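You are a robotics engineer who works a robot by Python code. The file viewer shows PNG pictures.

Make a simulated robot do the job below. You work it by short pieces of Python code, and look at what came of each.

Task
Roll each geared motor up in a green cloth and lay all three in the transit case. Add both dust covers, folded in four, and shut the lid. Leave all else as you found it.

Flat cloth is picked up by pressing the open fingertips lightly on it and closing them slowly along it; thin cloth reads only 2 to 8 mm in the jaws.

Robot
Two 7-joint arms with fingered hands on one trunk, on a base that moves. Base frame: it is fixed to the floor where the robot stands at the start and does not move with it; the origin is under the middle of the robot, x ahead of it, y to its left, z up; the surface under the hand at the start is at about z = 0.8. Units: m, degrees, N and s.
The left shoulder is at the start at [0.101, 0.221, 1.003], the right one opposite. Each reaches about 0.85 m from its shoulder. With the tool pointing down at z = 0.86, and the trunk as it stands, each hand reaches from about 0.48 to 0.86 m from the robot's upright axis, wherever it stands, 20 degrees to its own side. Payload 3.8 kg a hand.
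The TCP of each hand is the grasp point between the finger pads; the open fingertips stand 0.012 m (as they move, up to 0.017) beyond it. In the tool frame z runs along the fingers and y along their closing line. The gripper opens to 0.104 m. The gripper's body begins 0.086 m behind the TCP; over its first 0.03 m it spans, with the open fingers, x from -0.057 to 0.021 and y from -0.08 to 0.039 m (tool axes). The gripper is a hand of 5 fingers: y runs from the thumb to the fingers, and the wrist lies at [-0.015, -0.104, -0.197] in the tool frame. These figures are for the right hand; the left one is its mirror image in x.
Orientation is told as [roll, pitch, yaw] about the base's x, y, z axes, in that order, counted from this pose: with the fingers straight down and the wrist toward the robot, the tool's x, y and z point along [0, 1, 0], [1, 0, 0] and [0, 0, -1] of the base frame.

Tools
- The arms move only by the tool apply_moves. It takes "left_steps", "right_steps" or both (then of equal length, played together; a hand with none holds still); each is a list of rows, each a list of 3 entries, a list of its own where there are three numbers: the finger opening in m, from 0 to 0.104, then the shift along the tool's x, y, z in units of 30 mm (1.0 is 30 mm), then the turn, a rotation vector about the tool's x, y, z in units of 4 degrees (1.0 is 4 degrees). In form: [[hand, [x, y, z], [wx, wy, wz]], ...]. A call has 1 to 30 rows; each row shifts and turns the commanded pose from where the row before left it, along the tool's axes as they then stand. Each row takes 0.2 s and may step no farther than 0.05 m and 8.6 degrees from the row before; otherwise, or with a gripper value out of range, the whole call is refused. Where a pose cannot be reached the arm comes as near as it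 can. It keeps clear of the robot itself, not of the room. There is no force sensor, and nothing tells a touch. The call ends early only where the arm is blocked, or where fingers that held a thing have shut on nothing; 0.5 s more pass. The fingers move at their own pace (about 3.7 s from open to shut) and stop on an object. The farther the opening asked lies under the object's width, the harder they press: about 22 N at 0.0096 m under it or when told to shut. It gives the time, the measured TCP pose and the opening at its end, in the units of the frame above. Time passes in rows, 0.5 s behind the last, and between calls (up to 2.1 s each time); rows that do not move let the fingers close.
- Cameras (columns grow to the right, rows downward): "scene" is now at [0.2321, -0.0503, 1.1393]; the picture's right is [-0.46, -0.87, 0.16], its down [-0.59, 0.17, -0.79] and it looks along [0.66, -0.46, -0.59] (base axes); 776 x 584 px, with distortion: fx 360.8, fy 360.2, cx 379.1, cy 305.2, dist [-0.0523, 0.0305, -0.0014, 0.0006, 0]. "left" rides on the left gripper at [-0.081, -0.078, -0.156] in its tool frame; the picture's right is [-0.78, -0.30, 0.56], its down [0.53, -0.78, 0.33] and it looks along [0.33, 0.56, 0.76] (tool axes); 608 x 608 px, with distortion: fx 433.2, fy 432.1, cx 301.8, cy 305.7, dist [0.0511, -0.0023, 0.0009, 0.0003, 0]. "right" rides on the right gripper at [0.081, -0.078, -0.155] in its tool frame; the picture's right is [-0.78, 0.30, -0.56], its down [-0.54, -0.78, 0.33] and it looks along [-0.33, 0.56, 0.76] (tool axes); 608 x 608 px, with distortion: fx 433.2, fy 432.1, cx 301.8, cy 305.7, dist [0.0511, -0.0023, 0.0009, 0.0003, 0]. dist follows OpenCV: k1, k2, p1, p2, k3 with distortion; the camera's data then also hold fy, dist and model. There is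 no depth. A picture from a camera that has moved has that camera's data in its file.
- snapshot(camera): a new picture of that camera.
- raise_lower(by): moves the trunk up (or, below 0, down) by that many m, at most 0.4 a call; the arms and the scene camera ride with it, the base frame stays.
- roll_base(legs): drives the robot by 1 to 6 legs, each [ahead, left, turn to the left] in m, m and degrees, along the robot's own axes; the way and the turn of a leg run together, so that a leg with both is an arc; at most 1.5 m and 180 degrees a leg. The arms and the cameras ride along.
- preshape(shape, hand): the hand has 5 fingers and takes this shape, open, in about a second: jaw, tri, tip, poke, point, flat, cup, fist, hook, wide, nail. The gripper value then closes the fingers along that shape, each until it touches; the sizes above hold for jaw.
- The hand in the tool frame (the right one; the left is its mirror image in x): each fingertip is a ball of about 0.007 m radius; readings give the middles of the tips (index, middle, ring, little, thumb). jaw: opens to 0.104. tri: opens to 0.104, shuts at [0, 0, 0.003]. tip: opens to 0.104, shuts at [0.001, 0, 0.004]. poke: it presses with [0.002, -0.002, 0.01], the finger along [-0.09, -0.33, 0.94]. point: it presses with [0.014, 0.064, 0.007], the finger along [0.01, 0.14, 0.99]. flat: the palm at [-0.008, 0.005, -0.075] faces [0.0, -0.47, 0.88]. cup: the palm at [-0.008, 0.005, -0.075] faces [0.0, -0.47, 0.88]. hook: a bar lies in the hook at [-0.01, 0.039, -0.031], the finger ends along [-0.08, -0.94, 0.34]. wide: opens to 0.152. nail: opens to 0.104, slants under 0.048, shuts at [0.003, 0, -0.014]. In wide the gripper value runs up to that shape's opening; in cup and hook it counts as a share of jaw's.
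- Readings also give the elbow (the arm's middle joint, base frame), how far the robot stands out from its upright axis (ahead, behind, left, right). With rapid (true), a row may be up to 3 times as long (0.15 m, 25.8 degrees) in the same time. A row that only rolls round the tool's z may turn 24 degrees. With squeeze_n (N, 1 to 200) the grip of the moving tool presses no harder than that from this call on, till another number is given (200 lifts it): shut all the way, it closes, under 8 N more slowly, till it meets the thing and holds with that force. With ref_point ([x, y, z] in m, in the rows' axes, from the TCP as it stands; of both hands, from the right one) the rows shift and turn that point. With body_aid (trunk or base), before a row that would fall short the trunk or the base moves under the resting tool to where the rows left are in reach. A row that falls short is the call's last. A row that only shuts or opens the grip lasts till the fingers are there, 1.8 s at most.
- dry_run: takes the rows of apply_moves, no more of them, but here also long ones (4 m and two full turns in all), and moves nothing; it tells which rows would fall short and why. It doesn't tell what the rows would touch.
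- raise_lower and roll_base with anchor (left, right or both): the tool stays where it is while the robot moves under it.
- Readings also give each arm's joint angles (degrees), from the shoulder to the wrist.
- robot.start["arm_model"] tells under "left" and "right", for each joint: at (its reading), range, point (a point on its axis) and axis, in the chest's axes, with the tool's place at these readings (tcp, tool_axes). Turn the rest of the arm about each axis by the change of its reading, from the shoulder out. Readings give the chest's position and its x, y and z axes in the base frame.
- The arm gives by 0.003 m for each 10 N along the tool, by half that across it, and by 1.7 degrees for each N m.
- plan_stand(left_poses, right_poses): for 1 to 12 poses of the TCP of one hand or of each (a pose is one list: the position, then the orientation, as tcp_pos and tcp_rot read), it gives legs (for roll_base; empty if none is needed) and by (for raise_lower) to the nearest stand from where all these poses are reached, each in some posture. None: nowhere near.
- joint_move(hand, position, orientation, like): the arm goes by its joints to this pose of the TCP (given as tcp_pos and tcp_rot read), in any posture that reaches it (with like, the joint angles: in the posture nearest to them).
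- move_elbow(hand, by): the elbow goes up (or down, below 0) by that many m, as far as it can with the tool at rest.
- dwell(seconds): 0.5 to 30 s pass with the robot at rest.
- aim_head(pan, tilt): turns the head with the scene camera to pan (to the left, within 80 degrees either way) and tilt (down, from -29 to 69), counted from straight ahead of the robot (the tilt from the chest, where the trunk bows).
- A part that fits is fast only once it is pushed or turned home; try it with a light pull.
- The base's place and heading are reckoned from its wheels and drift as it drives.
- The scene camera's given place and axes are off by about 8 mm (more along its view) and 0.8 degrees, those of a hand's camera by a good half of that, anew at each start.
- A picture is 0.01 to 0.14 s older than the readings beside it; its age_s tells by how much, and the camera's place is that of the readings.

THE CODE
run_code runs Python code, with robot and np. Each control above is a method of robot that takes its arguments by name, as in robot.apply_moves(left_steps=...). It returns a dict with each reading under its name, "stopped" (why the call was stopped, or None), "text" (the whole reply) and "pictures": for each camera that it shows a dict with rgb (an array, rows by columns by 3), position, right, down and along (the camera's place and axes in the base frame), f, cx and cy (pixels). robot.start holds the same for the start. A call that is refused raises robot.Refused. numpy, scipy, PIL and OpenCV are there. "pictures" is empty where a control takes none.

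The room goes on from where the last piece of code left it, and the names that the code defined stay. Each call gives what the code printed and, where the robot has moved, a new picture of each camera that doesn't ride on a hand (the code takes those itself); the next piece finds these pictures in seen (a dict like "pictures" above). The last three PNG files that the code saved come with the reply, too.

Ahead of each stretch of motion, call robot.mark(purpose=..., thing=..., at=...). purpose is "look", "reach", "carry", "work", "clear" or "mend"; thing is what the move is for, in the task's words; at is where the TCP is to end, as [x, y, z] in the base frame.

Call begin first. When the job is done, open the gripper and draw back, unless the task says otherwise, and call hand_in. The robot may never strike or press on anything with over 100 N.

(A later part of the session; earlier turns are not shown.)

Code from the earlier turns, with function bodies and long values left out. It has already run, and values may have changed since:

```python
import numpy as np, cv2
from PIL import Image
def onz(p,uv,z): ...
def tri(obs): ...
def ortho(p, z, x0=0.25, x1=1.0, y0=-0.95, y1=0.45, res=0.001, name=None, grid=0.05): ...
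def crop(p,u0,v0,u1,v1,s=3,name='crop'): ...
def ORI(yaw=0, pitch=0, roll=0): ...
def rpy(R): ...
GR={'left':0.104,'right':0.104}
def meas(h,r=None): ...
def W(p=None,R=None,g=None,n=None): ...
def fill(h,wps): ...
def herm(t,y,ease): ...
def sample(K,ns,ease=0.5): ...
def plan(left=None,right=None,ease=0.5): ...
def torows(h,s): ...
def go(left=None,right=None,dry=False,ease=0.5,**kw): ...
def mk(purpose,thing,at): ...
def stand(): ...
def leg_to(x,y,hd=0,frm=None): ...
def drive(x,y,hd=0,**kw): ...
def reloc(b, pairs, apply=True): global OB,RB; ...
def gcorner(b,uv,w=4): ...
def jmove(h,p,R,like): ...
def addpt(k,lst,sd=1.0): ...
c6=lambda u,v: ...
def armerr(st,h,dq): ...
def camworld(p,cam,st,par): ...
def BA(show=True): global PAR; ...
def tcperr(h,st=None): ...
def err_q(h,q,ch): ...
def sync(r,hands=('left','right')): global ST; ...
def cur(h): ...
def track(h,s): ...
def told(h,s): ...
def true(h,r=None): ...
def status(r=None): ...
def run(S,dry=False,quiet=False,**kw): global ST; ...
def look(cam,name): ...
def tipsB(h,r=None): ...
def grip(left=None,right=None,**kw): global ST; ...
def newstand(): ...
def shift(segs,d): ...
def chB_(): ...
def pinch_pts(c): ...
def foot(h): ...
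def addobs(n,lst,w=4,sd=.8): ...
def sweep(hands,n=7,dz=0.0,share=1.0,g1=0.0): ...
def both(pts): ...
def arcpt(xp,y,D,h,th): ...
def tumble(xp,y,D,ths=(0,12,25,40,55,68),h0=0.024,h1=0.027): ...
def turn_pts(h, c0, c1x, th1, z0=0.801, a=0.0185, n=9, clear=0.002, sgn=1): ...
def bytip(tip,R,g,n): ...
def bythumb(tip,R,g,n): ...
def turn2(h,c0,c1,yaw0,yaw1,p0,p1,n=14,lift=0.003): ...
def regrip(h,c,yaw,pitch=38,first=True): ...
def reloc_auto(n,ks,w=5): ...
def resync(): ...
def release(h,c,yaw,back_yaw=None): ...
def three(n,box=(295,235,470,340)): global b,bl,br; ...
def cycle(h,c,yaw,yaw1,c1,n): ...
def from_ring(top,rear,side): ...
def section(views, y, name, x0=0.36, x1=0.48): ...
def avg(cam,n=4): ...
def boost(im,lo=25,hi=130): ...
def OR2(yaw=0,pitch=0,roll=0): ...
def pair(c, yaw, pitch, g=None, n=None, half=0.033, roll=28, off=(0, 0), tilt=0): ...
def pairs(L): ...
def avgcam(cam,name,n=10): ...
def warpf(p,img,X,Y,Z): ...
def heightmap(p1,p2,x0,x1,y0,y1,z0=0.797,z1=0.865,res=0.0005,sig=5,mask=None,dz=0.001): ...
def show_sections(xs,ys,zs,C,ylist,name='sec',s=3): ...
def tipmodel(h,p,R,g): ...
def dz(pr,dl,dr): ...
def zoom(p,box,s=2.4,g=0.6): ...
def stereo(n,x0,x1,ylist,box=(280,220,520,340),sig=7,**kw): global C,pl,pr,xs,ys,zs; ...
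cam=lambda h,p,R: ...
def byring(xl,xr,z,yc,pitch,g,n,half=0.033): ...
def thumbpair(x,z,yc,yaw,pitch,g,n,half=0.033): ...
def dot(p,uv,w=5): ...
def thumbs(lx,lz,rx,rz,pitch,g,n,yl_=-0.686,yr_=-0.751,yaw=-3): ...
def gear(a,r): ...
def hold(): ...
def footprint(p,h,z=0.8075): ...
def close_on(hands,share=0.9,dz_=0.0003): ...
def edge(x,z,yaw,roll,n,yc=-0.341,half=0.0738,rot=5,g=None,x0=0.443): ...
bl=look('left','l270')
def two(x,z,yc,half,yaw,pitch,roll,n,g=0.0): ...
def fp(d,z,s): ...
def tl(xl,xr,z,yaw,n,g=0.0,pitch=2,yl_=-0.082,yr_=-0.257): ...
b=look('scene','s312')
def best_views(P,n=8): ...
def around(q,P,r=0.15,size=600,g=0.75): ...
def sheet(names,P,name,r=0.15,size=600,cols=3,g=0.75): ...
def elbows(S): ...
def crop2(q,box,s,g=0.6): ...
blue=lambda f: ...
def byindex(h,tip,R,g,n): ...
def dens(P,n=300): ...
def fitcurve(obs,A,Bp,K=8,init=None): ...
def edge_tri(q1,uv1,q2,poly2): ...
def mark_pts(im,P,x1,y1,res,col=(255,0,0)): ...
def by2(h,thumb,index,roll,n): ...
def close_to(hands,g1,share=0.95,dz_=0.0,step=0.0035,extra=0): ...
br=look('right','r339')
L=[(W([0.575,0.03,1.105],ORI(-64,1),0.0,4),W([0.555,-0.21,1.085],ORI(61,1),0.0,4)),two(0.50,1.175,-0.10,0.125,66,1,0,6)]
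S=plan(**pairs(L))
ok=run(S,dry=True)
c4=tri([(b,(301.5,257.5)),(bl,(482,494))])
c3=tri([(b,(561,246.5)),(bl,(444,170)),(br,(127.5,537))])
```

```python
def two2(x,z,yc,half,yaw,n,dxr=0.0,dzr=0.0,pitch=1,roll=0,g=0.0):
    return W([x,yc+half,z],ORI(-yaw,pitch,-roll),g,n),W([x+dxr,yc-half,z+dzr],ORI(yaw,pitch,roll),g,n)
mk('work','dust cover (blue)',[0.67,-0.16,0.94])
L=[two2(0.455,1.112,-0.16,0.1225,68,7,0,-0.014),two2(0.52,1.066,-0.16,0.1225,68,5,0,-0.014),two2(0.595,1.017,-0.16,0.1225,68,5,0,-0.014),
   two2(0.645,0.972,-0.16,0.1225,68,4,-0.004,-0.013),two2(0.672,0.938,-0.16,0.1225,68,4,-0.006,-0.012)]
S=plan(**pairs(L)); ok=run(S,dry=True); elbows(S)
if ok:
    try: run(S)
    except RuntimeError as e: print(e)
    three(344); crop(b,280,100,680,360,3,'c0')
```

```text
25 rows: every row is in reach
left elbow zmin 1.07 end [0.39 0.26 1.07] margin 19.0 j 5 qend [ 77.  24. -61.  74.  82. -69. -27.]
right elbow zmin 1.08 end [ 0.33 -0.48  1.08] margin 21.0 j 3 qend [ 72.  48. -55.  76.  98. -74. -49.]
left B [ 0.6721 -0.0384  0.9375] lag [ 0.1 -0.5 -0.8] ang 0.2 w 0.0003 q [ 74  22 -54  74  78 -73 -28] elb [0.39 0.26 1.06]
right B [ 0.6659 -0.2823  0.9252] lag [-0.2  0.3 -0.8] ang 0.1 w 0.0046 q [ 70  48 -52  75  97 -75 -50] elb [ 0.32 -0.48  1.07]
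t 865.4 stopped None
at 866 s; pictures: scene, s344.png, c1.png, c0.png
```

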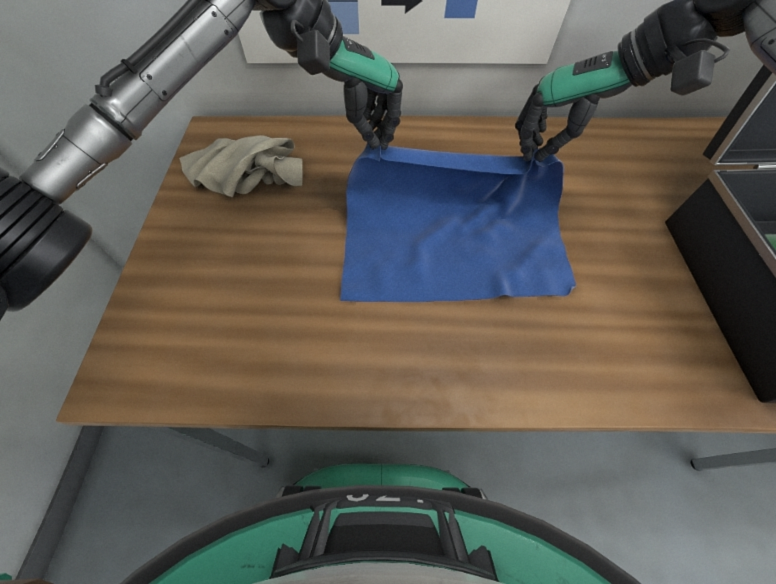

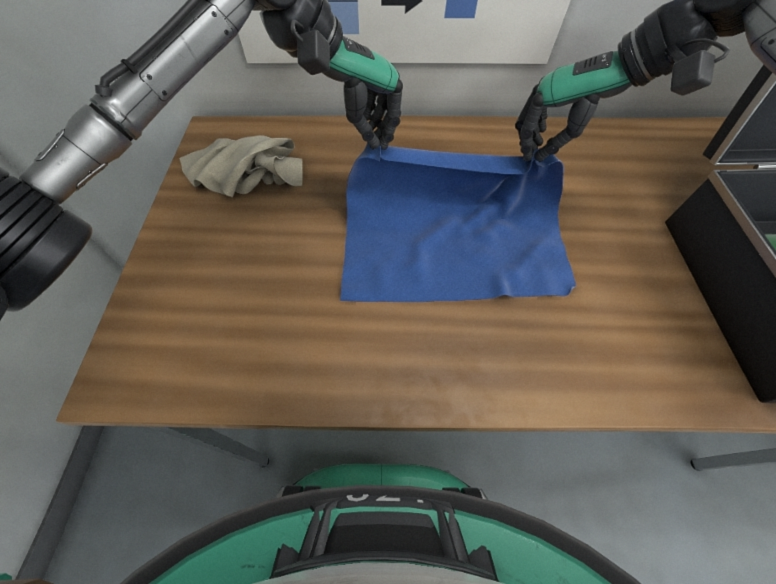

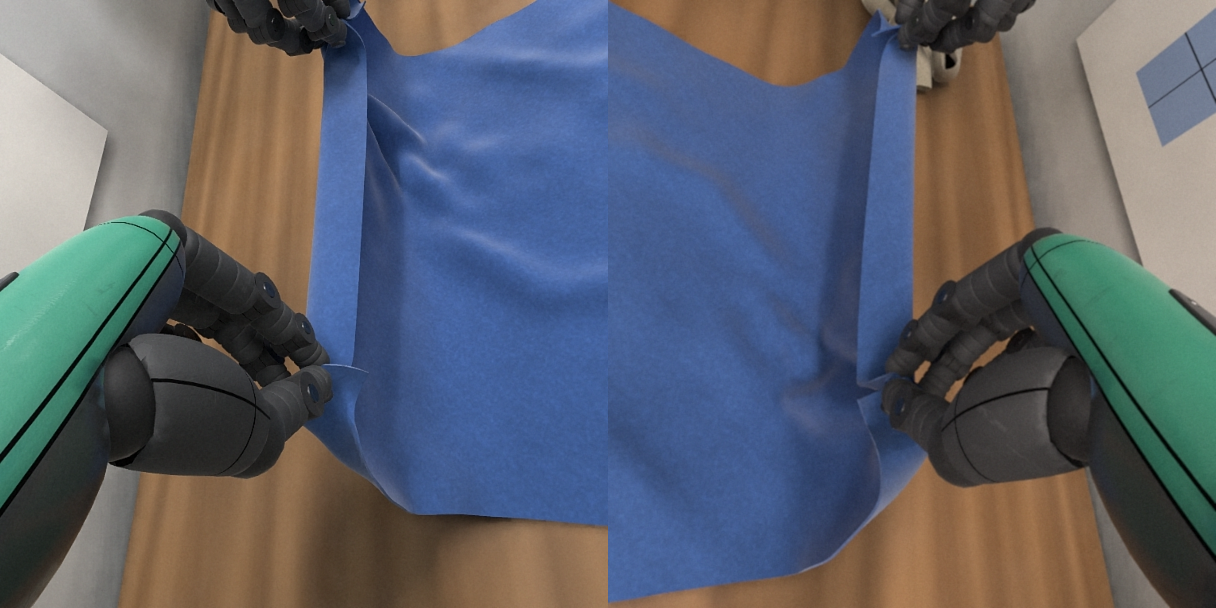

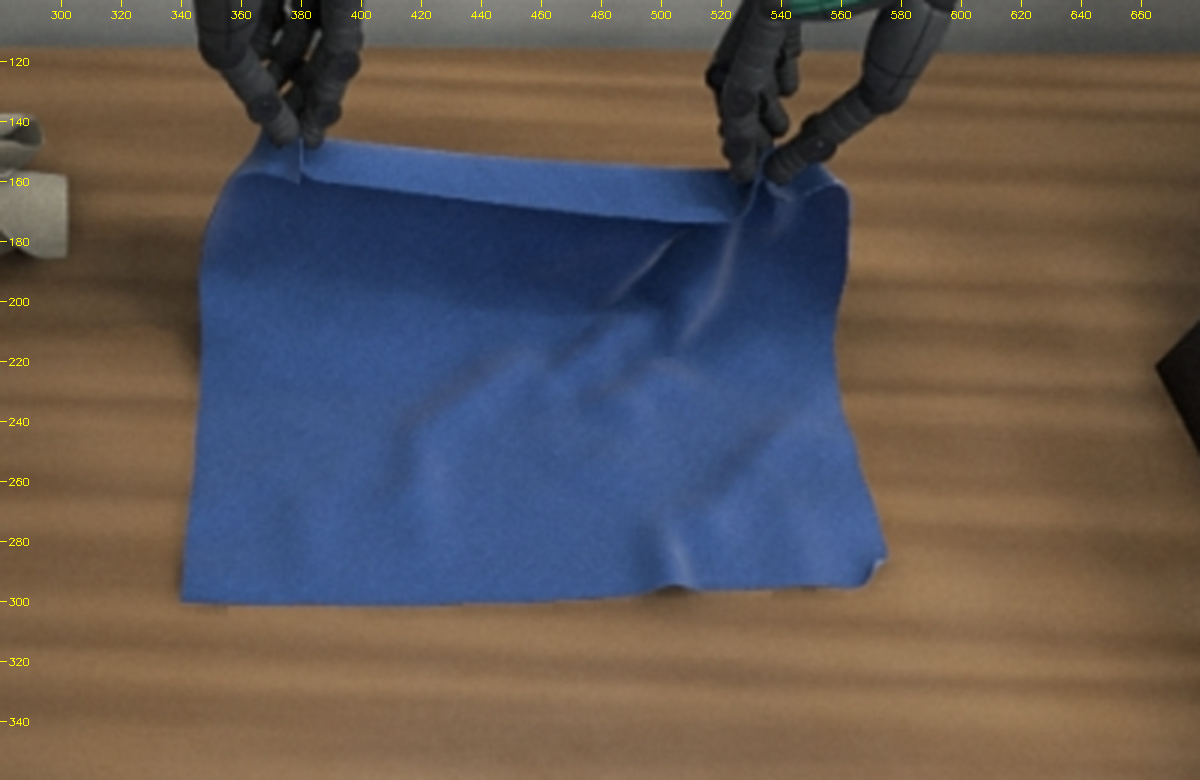

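```python
print(onz(b,[(340,300),(410,301),(480,299),(566,295),(575,284),(344,250),(563,250)],0.802).round(4))
print(tri([(b,(380,161)),(bl,(368,372))]), edge_tri(b,(450,168),bl,[(354,362),(360,280),(364,180),(367,60)]), edge_tri(b,(520,174),br,[(250,385),(252,340),(256,280)]))
print(tri([(b,(563,165)),(br,(320,445))]),tri([(b,(533,160)),(br,(250,398))]))
```

```text
[[ 0.4811  0.0099  0.802 ]
 [ 0.4808 -0.0957  0.802 ]
 [ 0.4858 -0.202   0.802 ]
 [ 0.4947 -0.3361  0.802 ]
 [ 0.5151 -0.3553  0.802 ]
 [ 0.5767  0.01    0.802 ]
 [ 0.5824 -0.3525  0.802 ]]
(array([ 0.6541, -0.0477,  0.9156]), [array([-0.3,  0.2]), array([-0.6, -1. ])]) (array([ 0.6587, -0.1547,  0.901 ]), np.float64(0.2)) (array([ 0.6591, -0.265 ,  0.8913]), np.float64(0.0))
(array([ 0.6555, -0.3105,  0.9287]), [array([-3.1, -9.4]), array([-33.1,  17.4])]) (array([ 0.6528, -0.2789,  0.9152]), [array([2.4, 4.1]), array([13.4, -9.7])])
at 866 s; pictures: none, as the robot has not moved
```

```python
mk('work','dust cover (blue)',[0.505,-0.16,0.822])
L=[two2(0.63,0.94,-0.16,0.1225,70,4,0.002,-0.01),two2(0.57,0.915,-0.16,0.1225,73,4,0.012,-0.006),two2(0.52,0.872,-0.16,0.1225,76,4,0.018,-0.002),
   two2(0.494,0.840,-0.16,0.1225,78,4,0.020,0.0),two2(0.494,0.822,-0.16,0.1225,78,3,0.020,0.0)]
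S=plan(**pairs(L)); ok=run(S,dry=True); elbows(S)
if ok:
    try: run(S)
    except RuntimeError as e: print(e)
    three(345); crop(b,280,130,680,360,3,'c0')
```

```text
19 rows: every row is in reach
left elbow zmin 0.99 end [0.3  0.34 0.99] margin 31.0 j 3 qend [ 51.  41. -61. 112.  70. -61. -21.]
right elbow zmin 1.07 end [ 0.22 -0.54  1.07] margin 36.0 j 3 qend [ 46.  70. -53. 106. 102. -58. -56.]
left B [ 0.4946 -0.0377  0.8217] lag [ 0.5 -0.2 -0.2] ang 0.3 w 0.0003 q [ 52  42 -61 112  71 -61 -21] elb [0.3  0.34 1.  ]
right B [ 0.514  -0.2826  0.8216] lag [-0.1 -0.1 -0.4] ang 0.2 w 0.0043 q [ 46  70 -53 106 103 -58 -58] elb [ 0.22 -0.54  1.07]
t 869.7 stopped None
at 870 s; pictures: scene, s345.png, c1.png, c0.png
```

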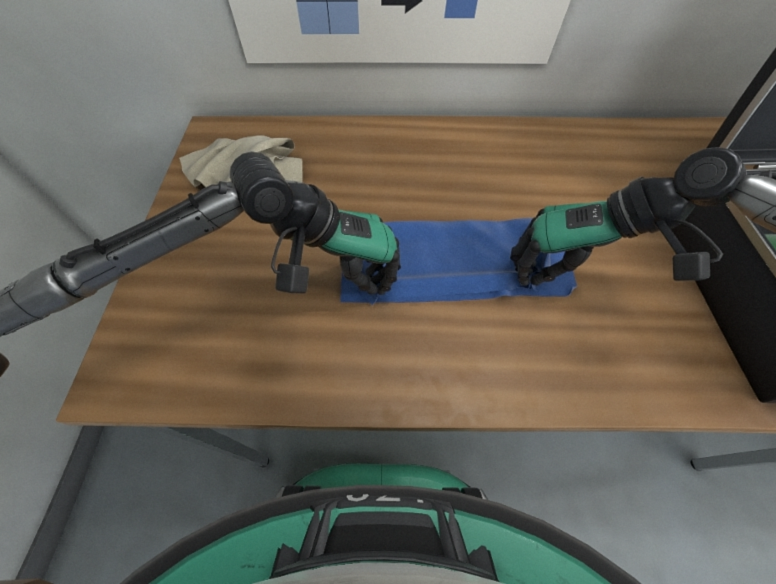

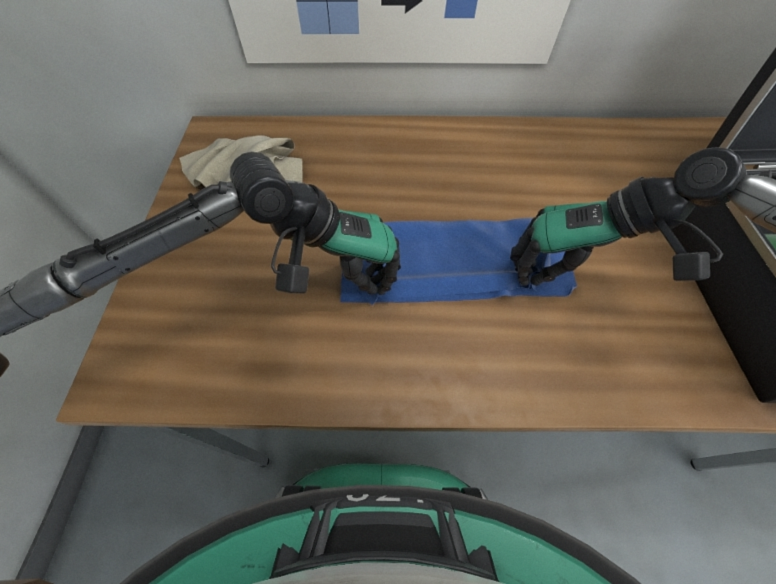

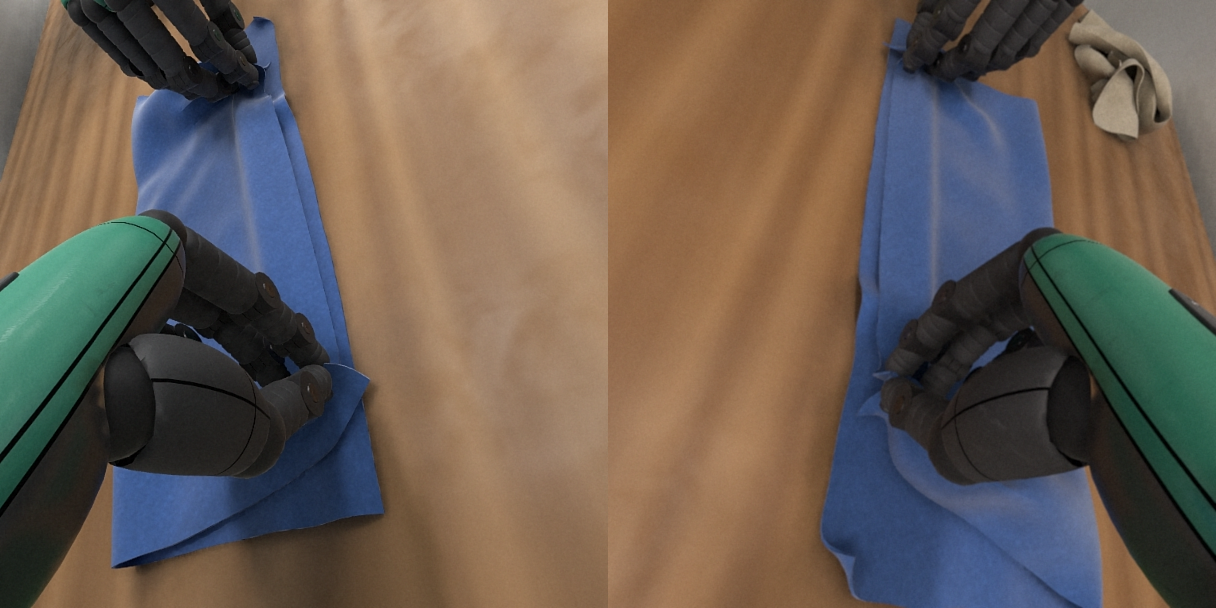

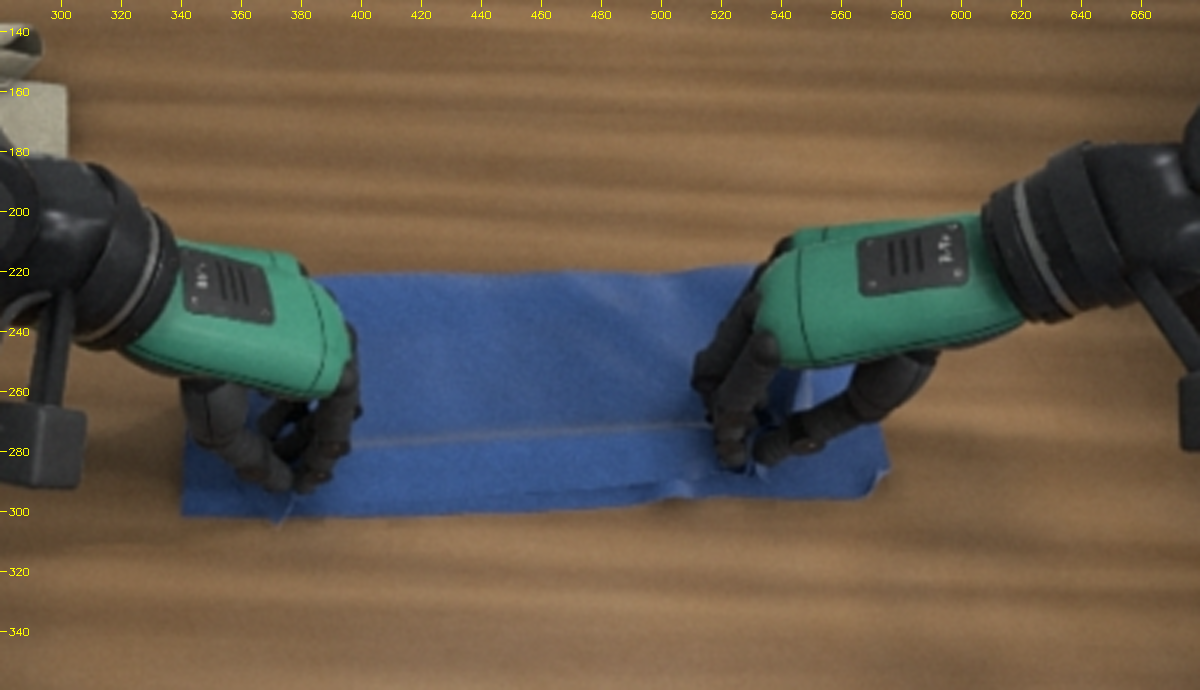

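```python
mk('work','dust cover (blue)',[0.50,-0.16,0.814])
zl,zr=0.8135,0.8140
Rl=ORI(-84,2.0); Rr=ORI(86,2.0)
il=tipmodel('left',[0.488,-0.0377,zl],Rl,0.005)[0]; ir=tipmodel('right',[0.506,-0.2826,zr],Rr,0.005)[0]
L=[(W([0.488,-0.0377,zl],Rl,0.0,3),W([0.506,-0.2826,zr],Rr,0.0,3)),
   (byindex('left',il,Rl,0.013,2),byindex('right',ir,Rr,0.013,2)),
   (byindex('left',il,ORI(-86,1.5),0.052,10),byindex('right',ir,ORI(86,1.5),0.058,10)),
   (byindex('left',il,ORI(-86,1.5),0.052,1),byindex('right',ir,ORI(86,1.5),0.058,1))]
S=plan(**pairs(L)); ok=run(S,dry=True); elbows(S)
if ok:
    try: run(S)
    except RuntimeError as e: print(e)
    three(346); crop(b,280,130,680,360,3,'c0'); print(tipsB('left').round(4),tipsB('right').round(4))
```

```text
16 rows: every row is in reach
left elbow zmin 0.99 end [0.29 0.35 1.  ] margin 33.0 j 3 qend [ 51.  45. -61. 110.  79. -61. -35.]
right elbow zmin 1.06 end [ 0.21 -0.54  1.07] margin 39.0 j 3 qend [ 44.  70. -51. 102. 108. -64. -70.]
left B [ 0.4868 -0.0143  0.8131] lag [0.  0.2 0.2] ang 0.3 w 0.0548 q [ 51  45 -60 110  80 -62 -35] elb [0.29 0.36 1.  ]
right B [ 0.5036 -0.3092  0.8141] lag [-0.7 -0.4  0.7] ang 0.4 w 0.0535 q [ 46  71 -54 102 109 -63 -71] elb [ 0.21 -0.54  1.07]
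t 873.4 stopped None
[[ 0.4838 -0.0495  0.8098]
 [ 0.5004 -0.0479  0.8095]
 [ 0.5157 -0.0456  0.815 ]
 [ 0.5309 -0.0469  0.8261]
 [ 0.4839  0.0208  0.8093]] [[ 0.4997 -0.278   0.8102]
 [ 0.516  -0.2767  0.8111]
 [ 0.5334 -0.2816  0.8148]
 [ 0.5476 -0.2798  0.8268]
 [ 0.5012 -0.3446  0.8101]]
at 874 s; pictures: scene, s346.png, c1.png, c0.png
```

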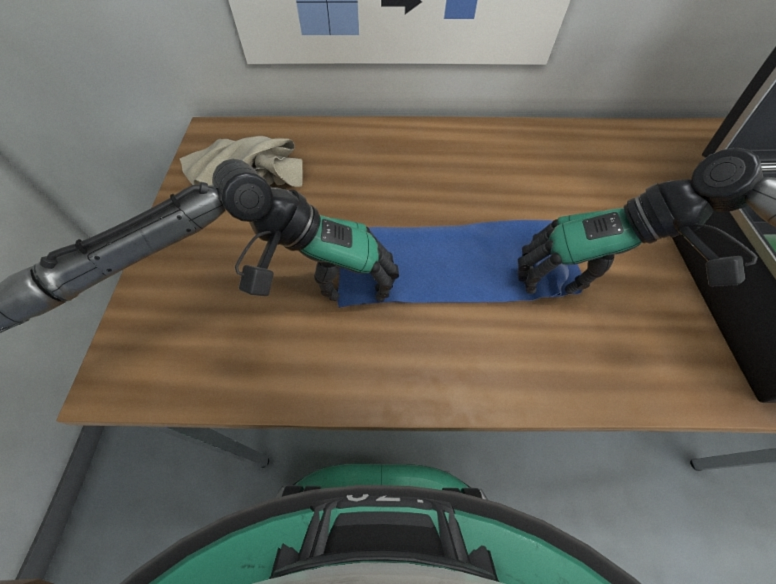

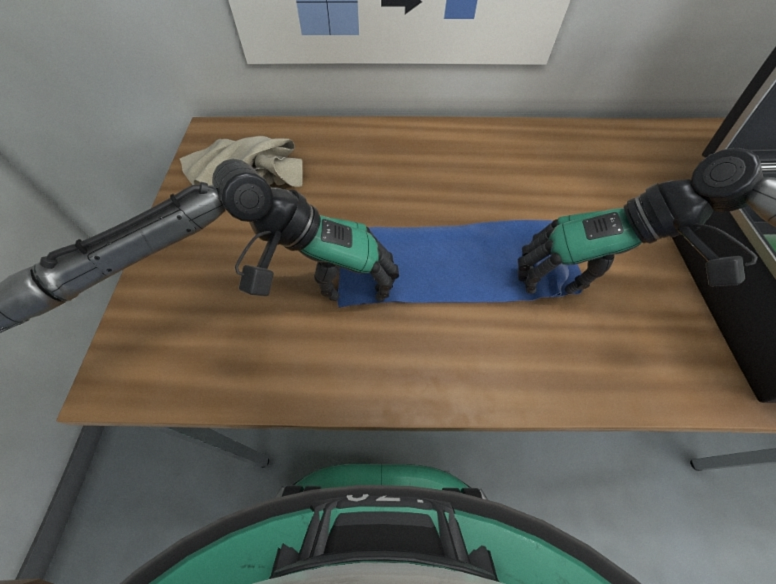

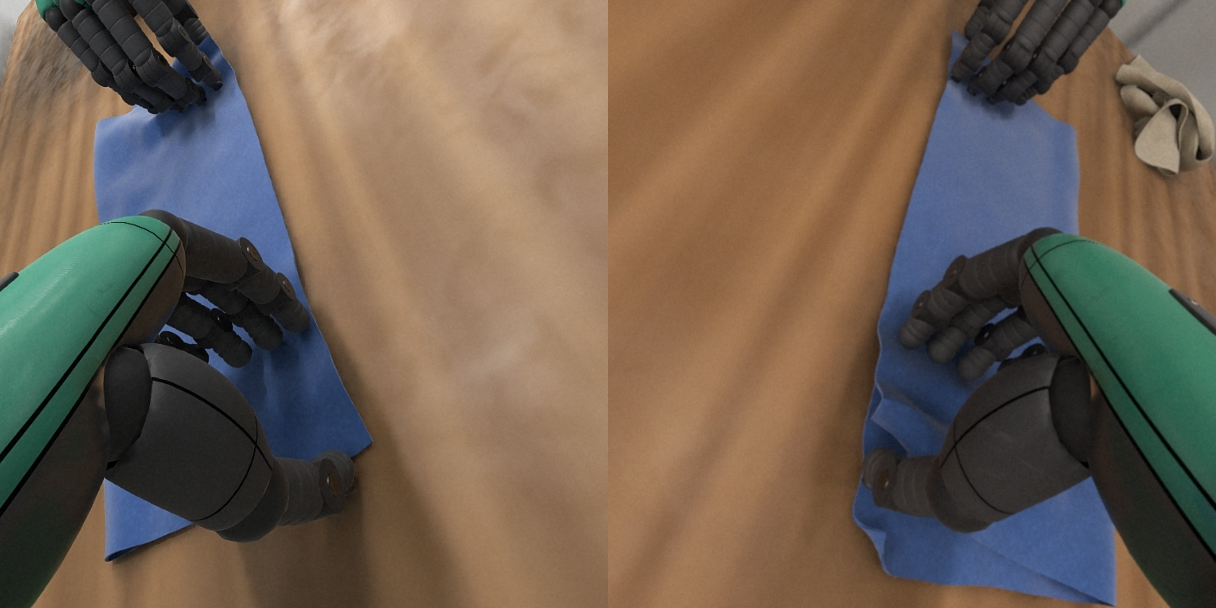

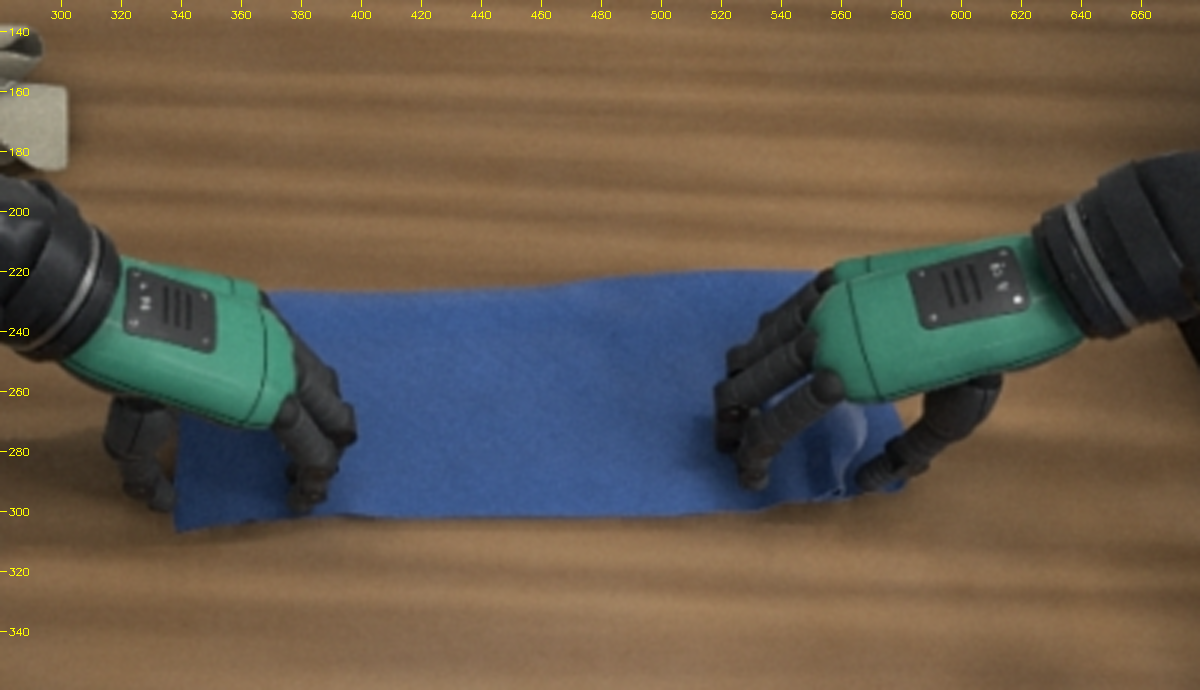

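```python
pl0,Rl0=cur('left'); pr0,Rr0=cur('right')
mk('reach','dust cover (blue)',[0.55,-0.177,0.85])
L=[(W(pl0+[0,0.003,0.02],Rl0,0.052,2),W(pr0+[0,0,0.02],Rr0,0.06,2)),
   (W([0.50,0.05,0.90],ORI(-76,1),0.052,4),W([0.525,-0.255,0.872],ORI(88,1.2),0.062,4)),
   (W([0.52,0.11,0.96],ORI(-66,1),0.052,4),W([0.55,-0.18,0.87],ORI(90,1.2),0.062,4))]
S=plan(**pairs(L)); ok=run(S,dry=True); elbows(S)
if ok:
    run(S); three(347); crop(b,300,150,640,340,4,'c0')
    Image.fromarray(np.vstack([ortho(b,0.804,0.44,0.68,-0.42,0.06,0.0004,grid=0.02)])).save('c2.png')
```

```text
10 rows: every row is in reach
left elbow zmin 1.0 end [0.25 0.42 1.08] margin 25.0 j 3 qend [ 58.  65. -45. 118.  93. -69. -21.]
right elbow zmin 1.04 end [ 0.3  -0.48  1.04] margin 39.0 j 3 qend [ 60.  50. -57.  99.  97. -71. -52.]
left B [0.5202 0.1108 0.9597] lag [ 0.1  0.9 -0.3] ang 0.2 w 0.0518 q [ 57  65 -43 118  93 -69 -22] elb [0.24 0.42 1.08]
right B [ 0.5499 -0.1798  0.8691] lag [-0.2  0.1 -0.9] ang 0.2 w 0.062 q [ 60  50 -57  98  97 -71 -53] elb [ 0.3  -0.48  1.04]
t 876.0 stopped None
at 876 s; pictures: scene, c1.png, c0.png, c2.png
```

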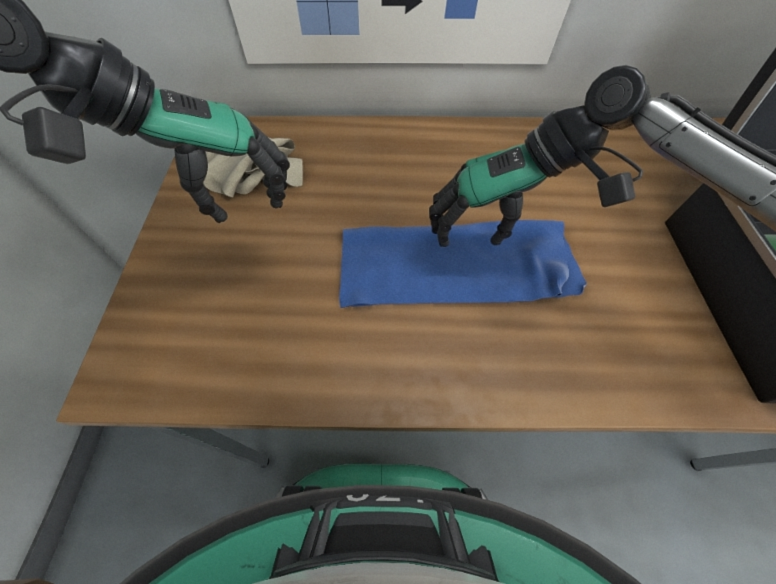

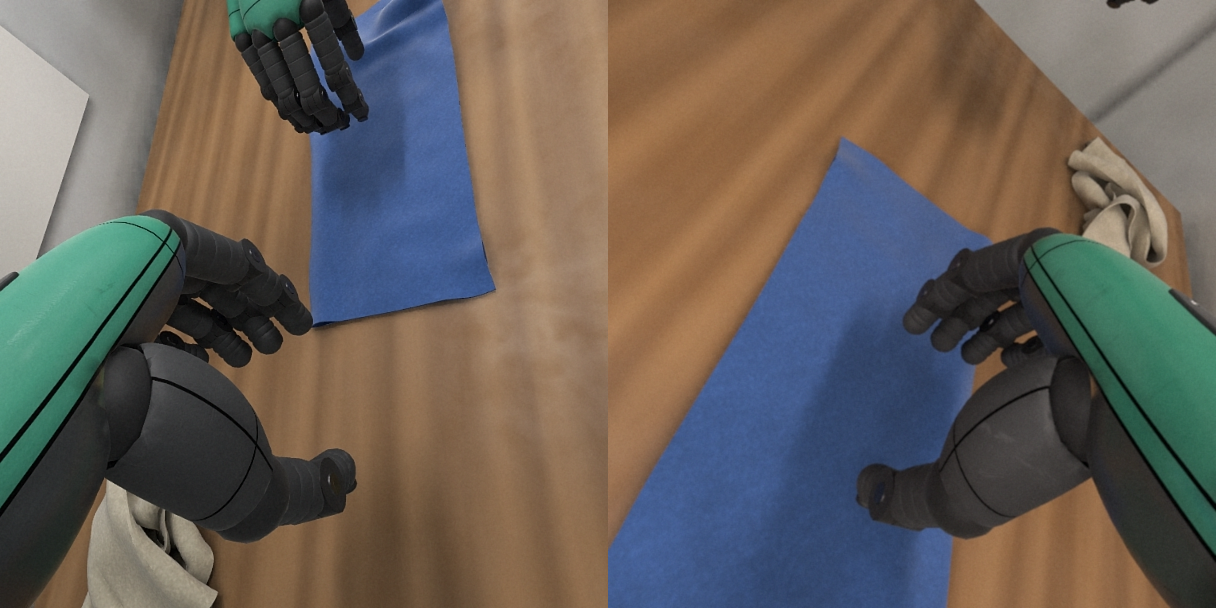

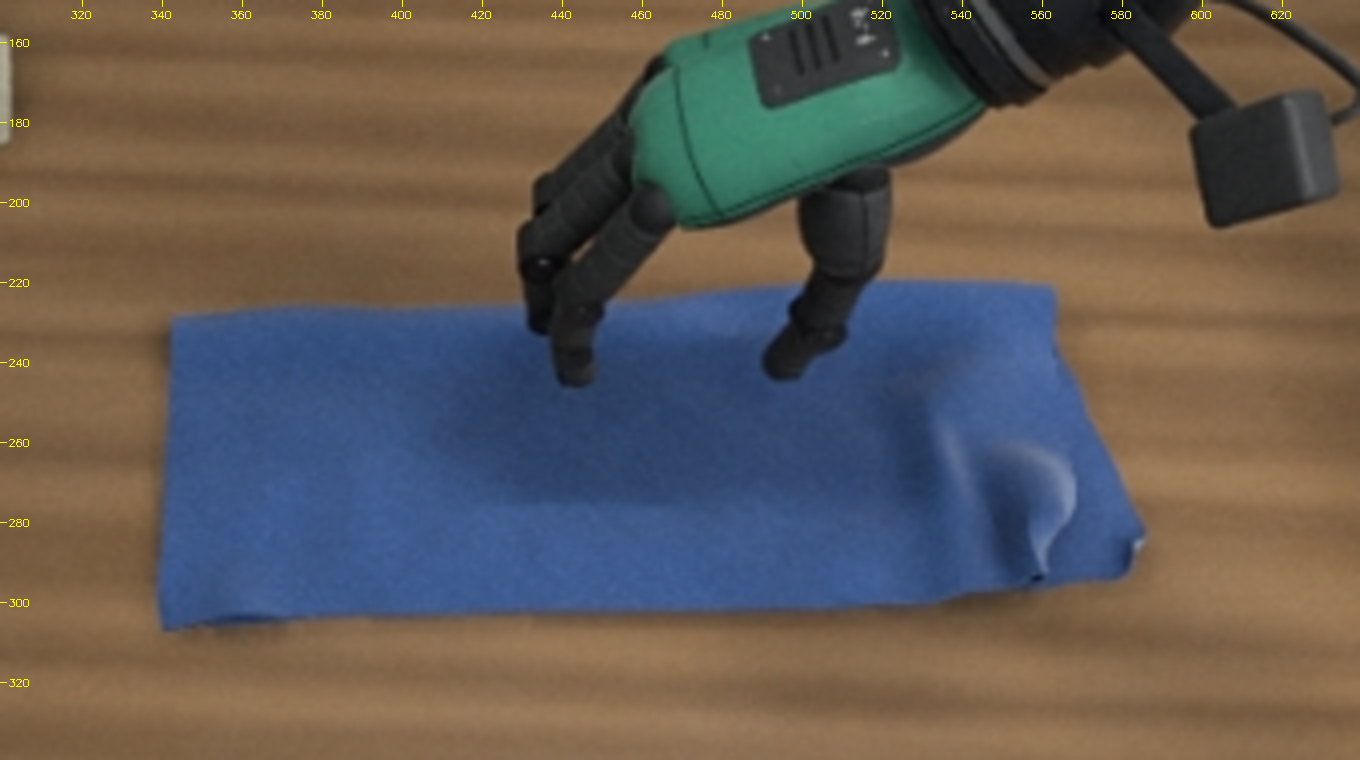

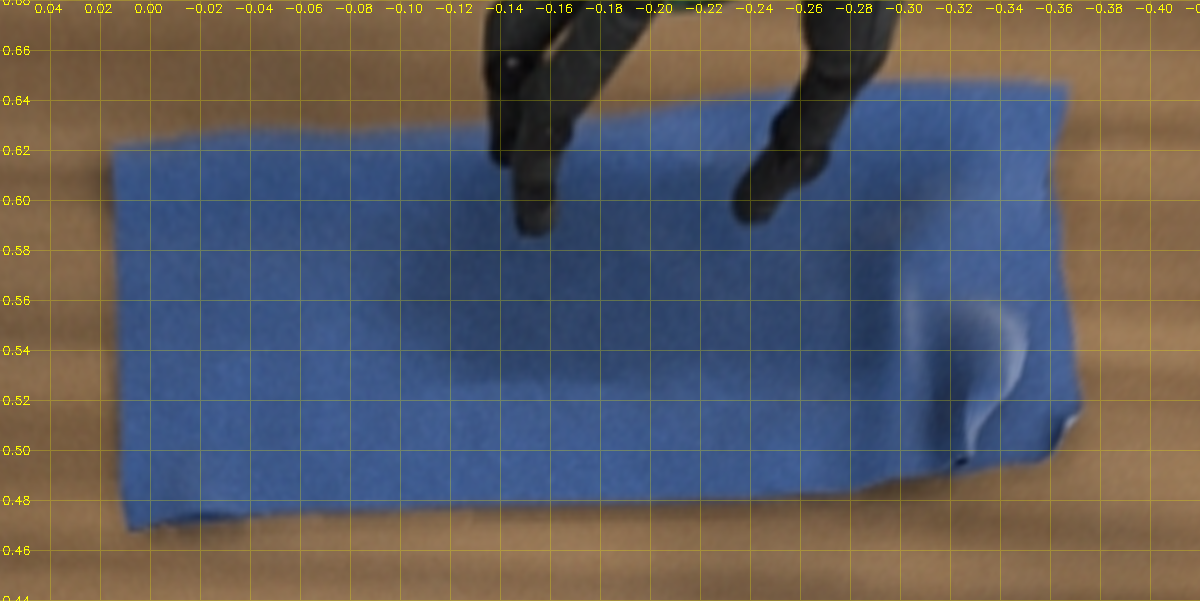

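```python
Rr=ORI(93.5,0.9)
S=plan(right=[W([0.553,-0.1775,0.83],Rr,0.062,3),W([0.553,-0.1775,0.8133],Rr,0.062,3)])
mk('work','dust cover (blue)',[0.553,-0.1775,0.813])
run(S); print(tipsB('right').round(4))
close_to(['right'],0.036,share=0.0)
three(348); crop(b,300,150,640,340,4,'c0')
```

```text
left B [0.5198 0.1105 0.9597] lag [-0.3  0.5 -0.3] ang 0.2 w 0.0518 q [ 57  65 -44 118  93 -69 -22] elb [0.24 0.42 1.08]
right B [ 0.5529 -0.1775  0.8144] lag [-0.2  0.   1.1] ang 0.2 w 0.062 q [ 57  47 -59  92  96 -69 -62] elb [ 0.3  -0.47  1.02]
t 877.7 stopped None
[[ 0.5442 -0.1404  0.8107]
 [ 0.561  -0.1387  0.8111]
 [ 0.5784 -0.1378  0.8149]
 [ 0.5919 -0.135   0.8271]
 [ 0.5561 -0.216   0.8111]]
left B [0.5197 0.1106 0.9595] lag [-0.3  0.6 -0.5] ang 0.2 w 0.0518 q [ 57  65 -44 118  93 -69 -22] elb [0.24 0.42 1.08]
right B [ 0.5526 -0.1772  0.8142] lag [-0.5  0.2  0.9] ang 0.2 w 0.0356 q [ 56  47 -59  92  96 -69 -62] elb [ 0.3  -0.47  1.02]
t 880.2 stopped None
right [[0.0054, 0.0257, 0.0035], [-0.0107, 0.025, 0.0042], [0.0002, -0.0264, 0.0033]]
at 880 s; pictures: scene, s348.png, c1.png, c0.png
```

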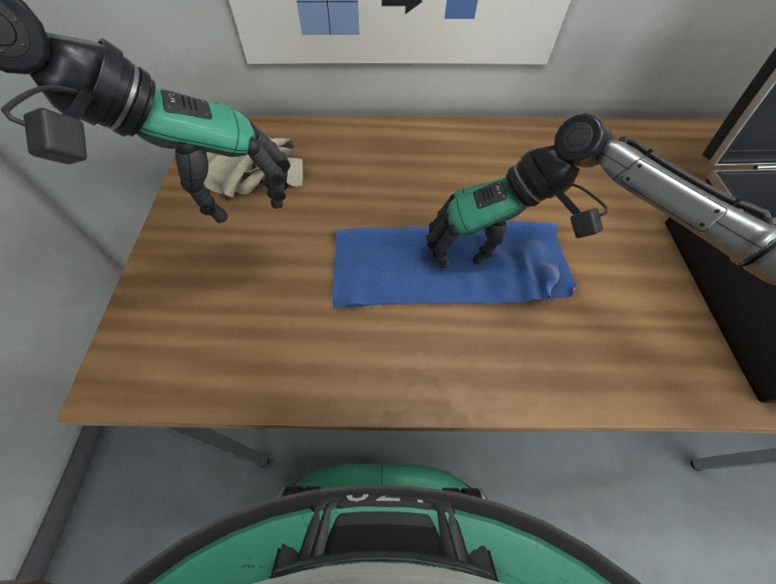

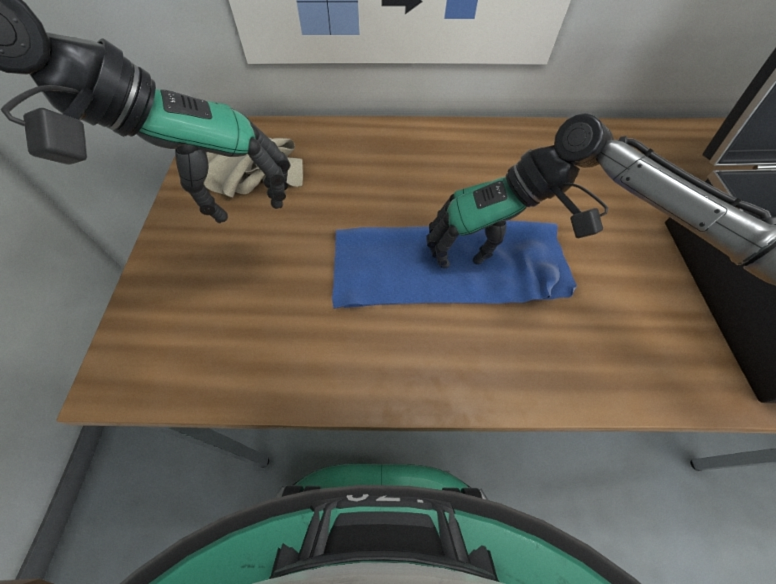

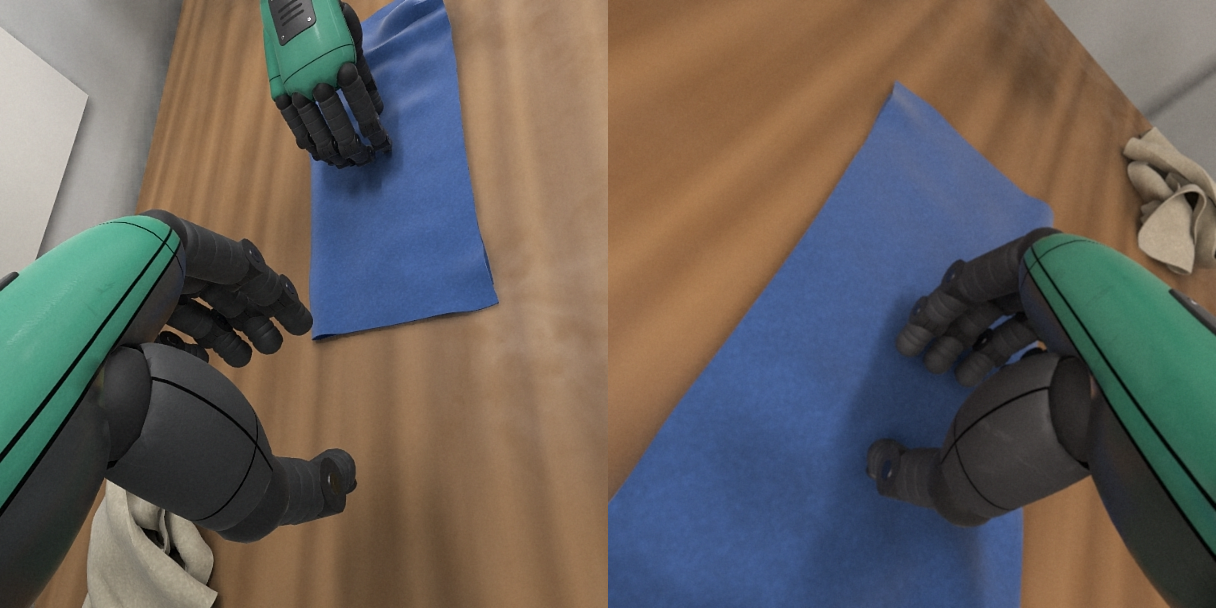

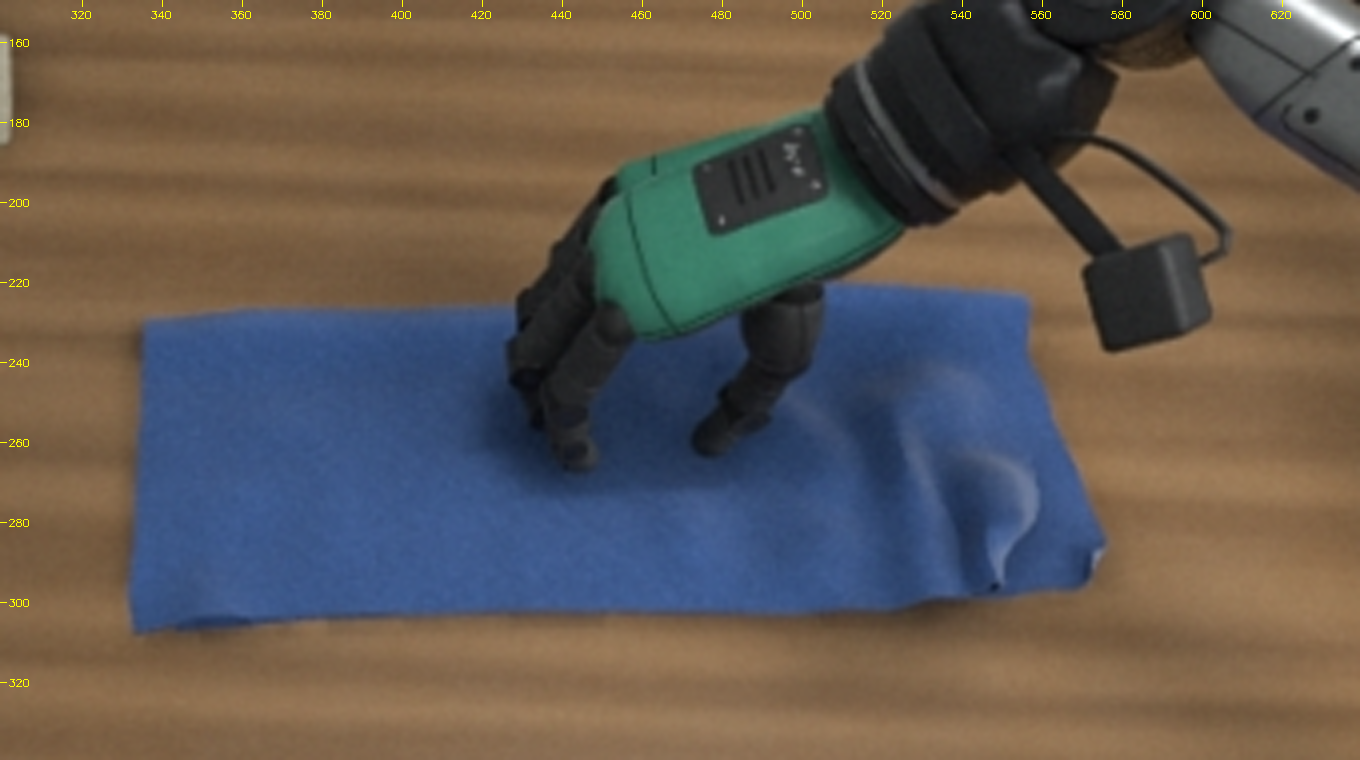

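```python
mk('mend','dust cover (blue)',[0.553,-0.1775,0.812])
S=plan(right=[W([0.553,-0.1775,0.8133],Rr,0.066,8),W([0.553,-0.1775,0.8113],ORI(93.5,0.1),0.066,2)])
run(S); print(tipsB('right').round(4))
b=look('scene','s349'); print(onz(b,[(340,306),(342,229)],0.803))
crop(b,300,150,640,340,4,'c0');
```

```text
left B [0.5198 0.1099 0.9596] lag [-0.2 -0.1 -0.4] ang 0.2 w 0.0518 q [ 57  65 -44 118  93 -69 -22] elb [0.24 0.42 1.08]
right B [ 0.5535 -0.1776  0.8133] lag [ 0.3 -0.2  2. ] ang 0.3 w 0.0597 q [ 57  46 -60  92  95 -69 -61] elb [ 0.3  -0.47  1.02]
t 883.3 stopped None
[[ 0.5449 -0.1421  0.8091]
 [ 0.5626 -0.1396  0.8098]
 [ 0.5796 -0.1429  0.8125]
 [ 0.5934 -0.1413  0.8257]
 [ 0.5555 -0.2165  0.8102]]
[[0.47028411 0.00924977 0.803     ]
 [0.62181816 0.01646963 0.803     ]]
at 883 s; pictures: scene, s349.png, c0.png
```

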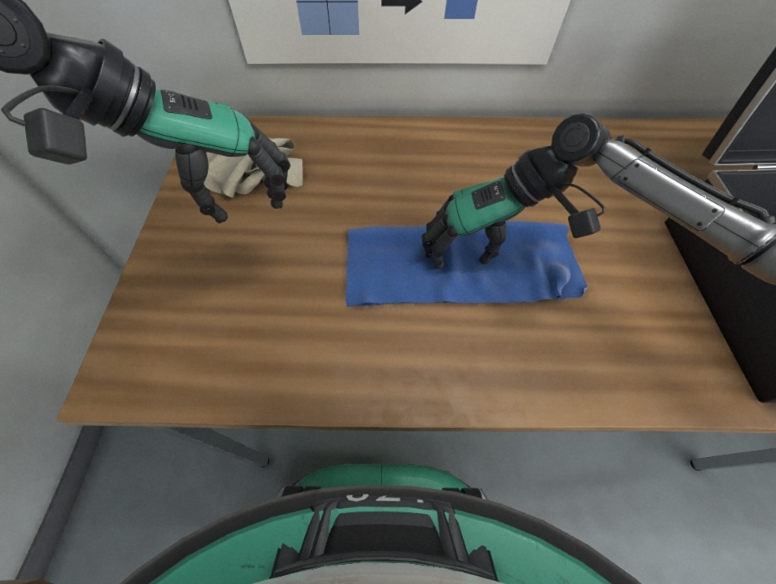

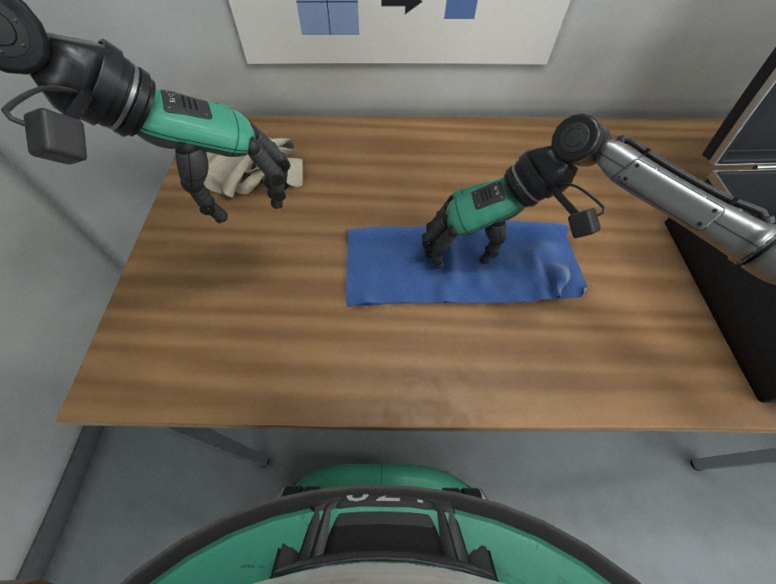

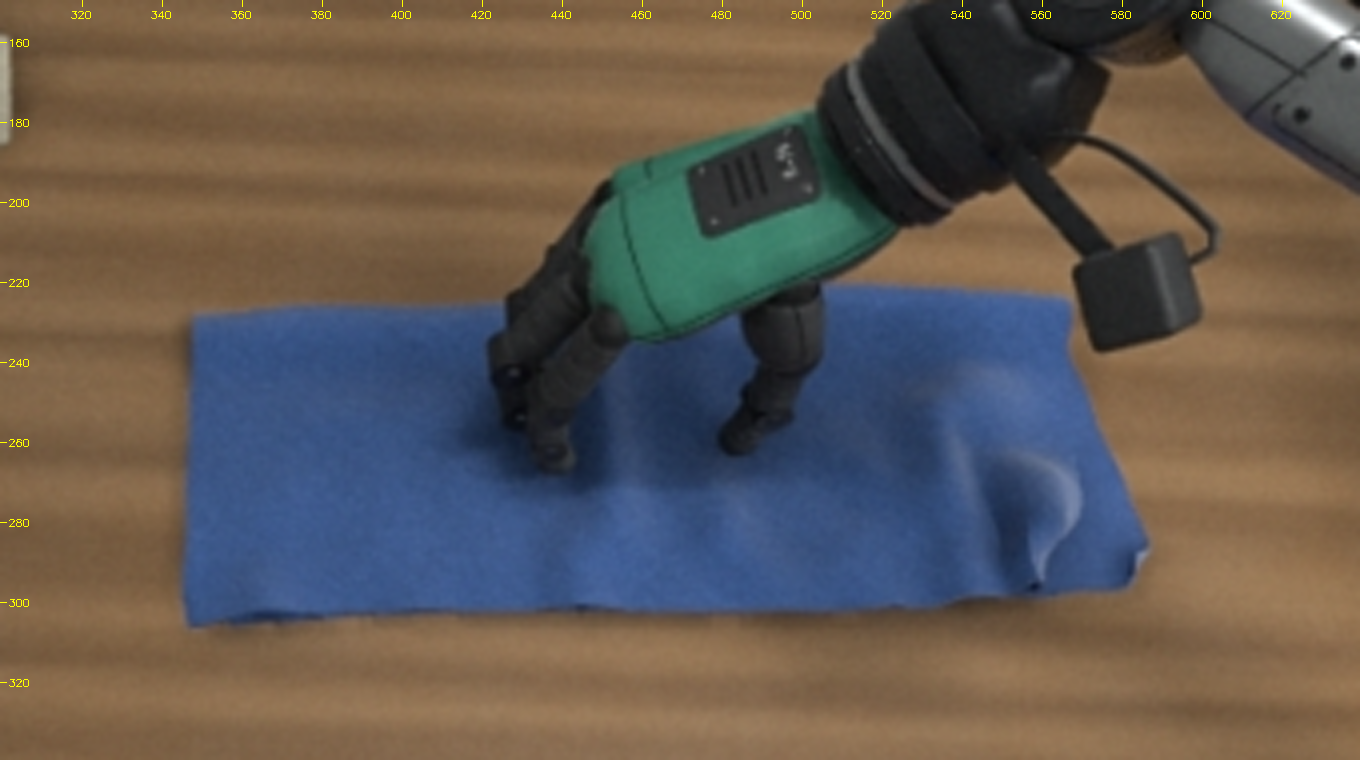

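```python
mk('work','dust cover (blue)',[0.553,-0.1775,0.812])
GR['right']=0.062
close_to(['right'],0.036,share=0.0)
three(350); crop(b,300,150,640,340,4,'c0')
```

```text
left B [0.5201 0.1103 0.9596] lag [ 0.   0.3 -0.4] ang 0.2 w 0.0518 q [ 57  65 -44 118  93 -69 -22] elb [0.24 0.42 1.08]
right B [ 0.5533 -0.1765  0.8127] lag [0.  0.9 1.4] ang 0.2 w 0.0297 q [ 57  46 -60  92  95 -69 -61] elb [ 0.3  -0.47  1.02]
t 885.9 stopped None
right [[0.006, 0.0193, 0.0033], [-0.0109, 0.0238, 0.0025], [0.0005, -0.0157, 0.0]]
at 886 s; pictures: scene, s350.png, c1.png, c0.png
```

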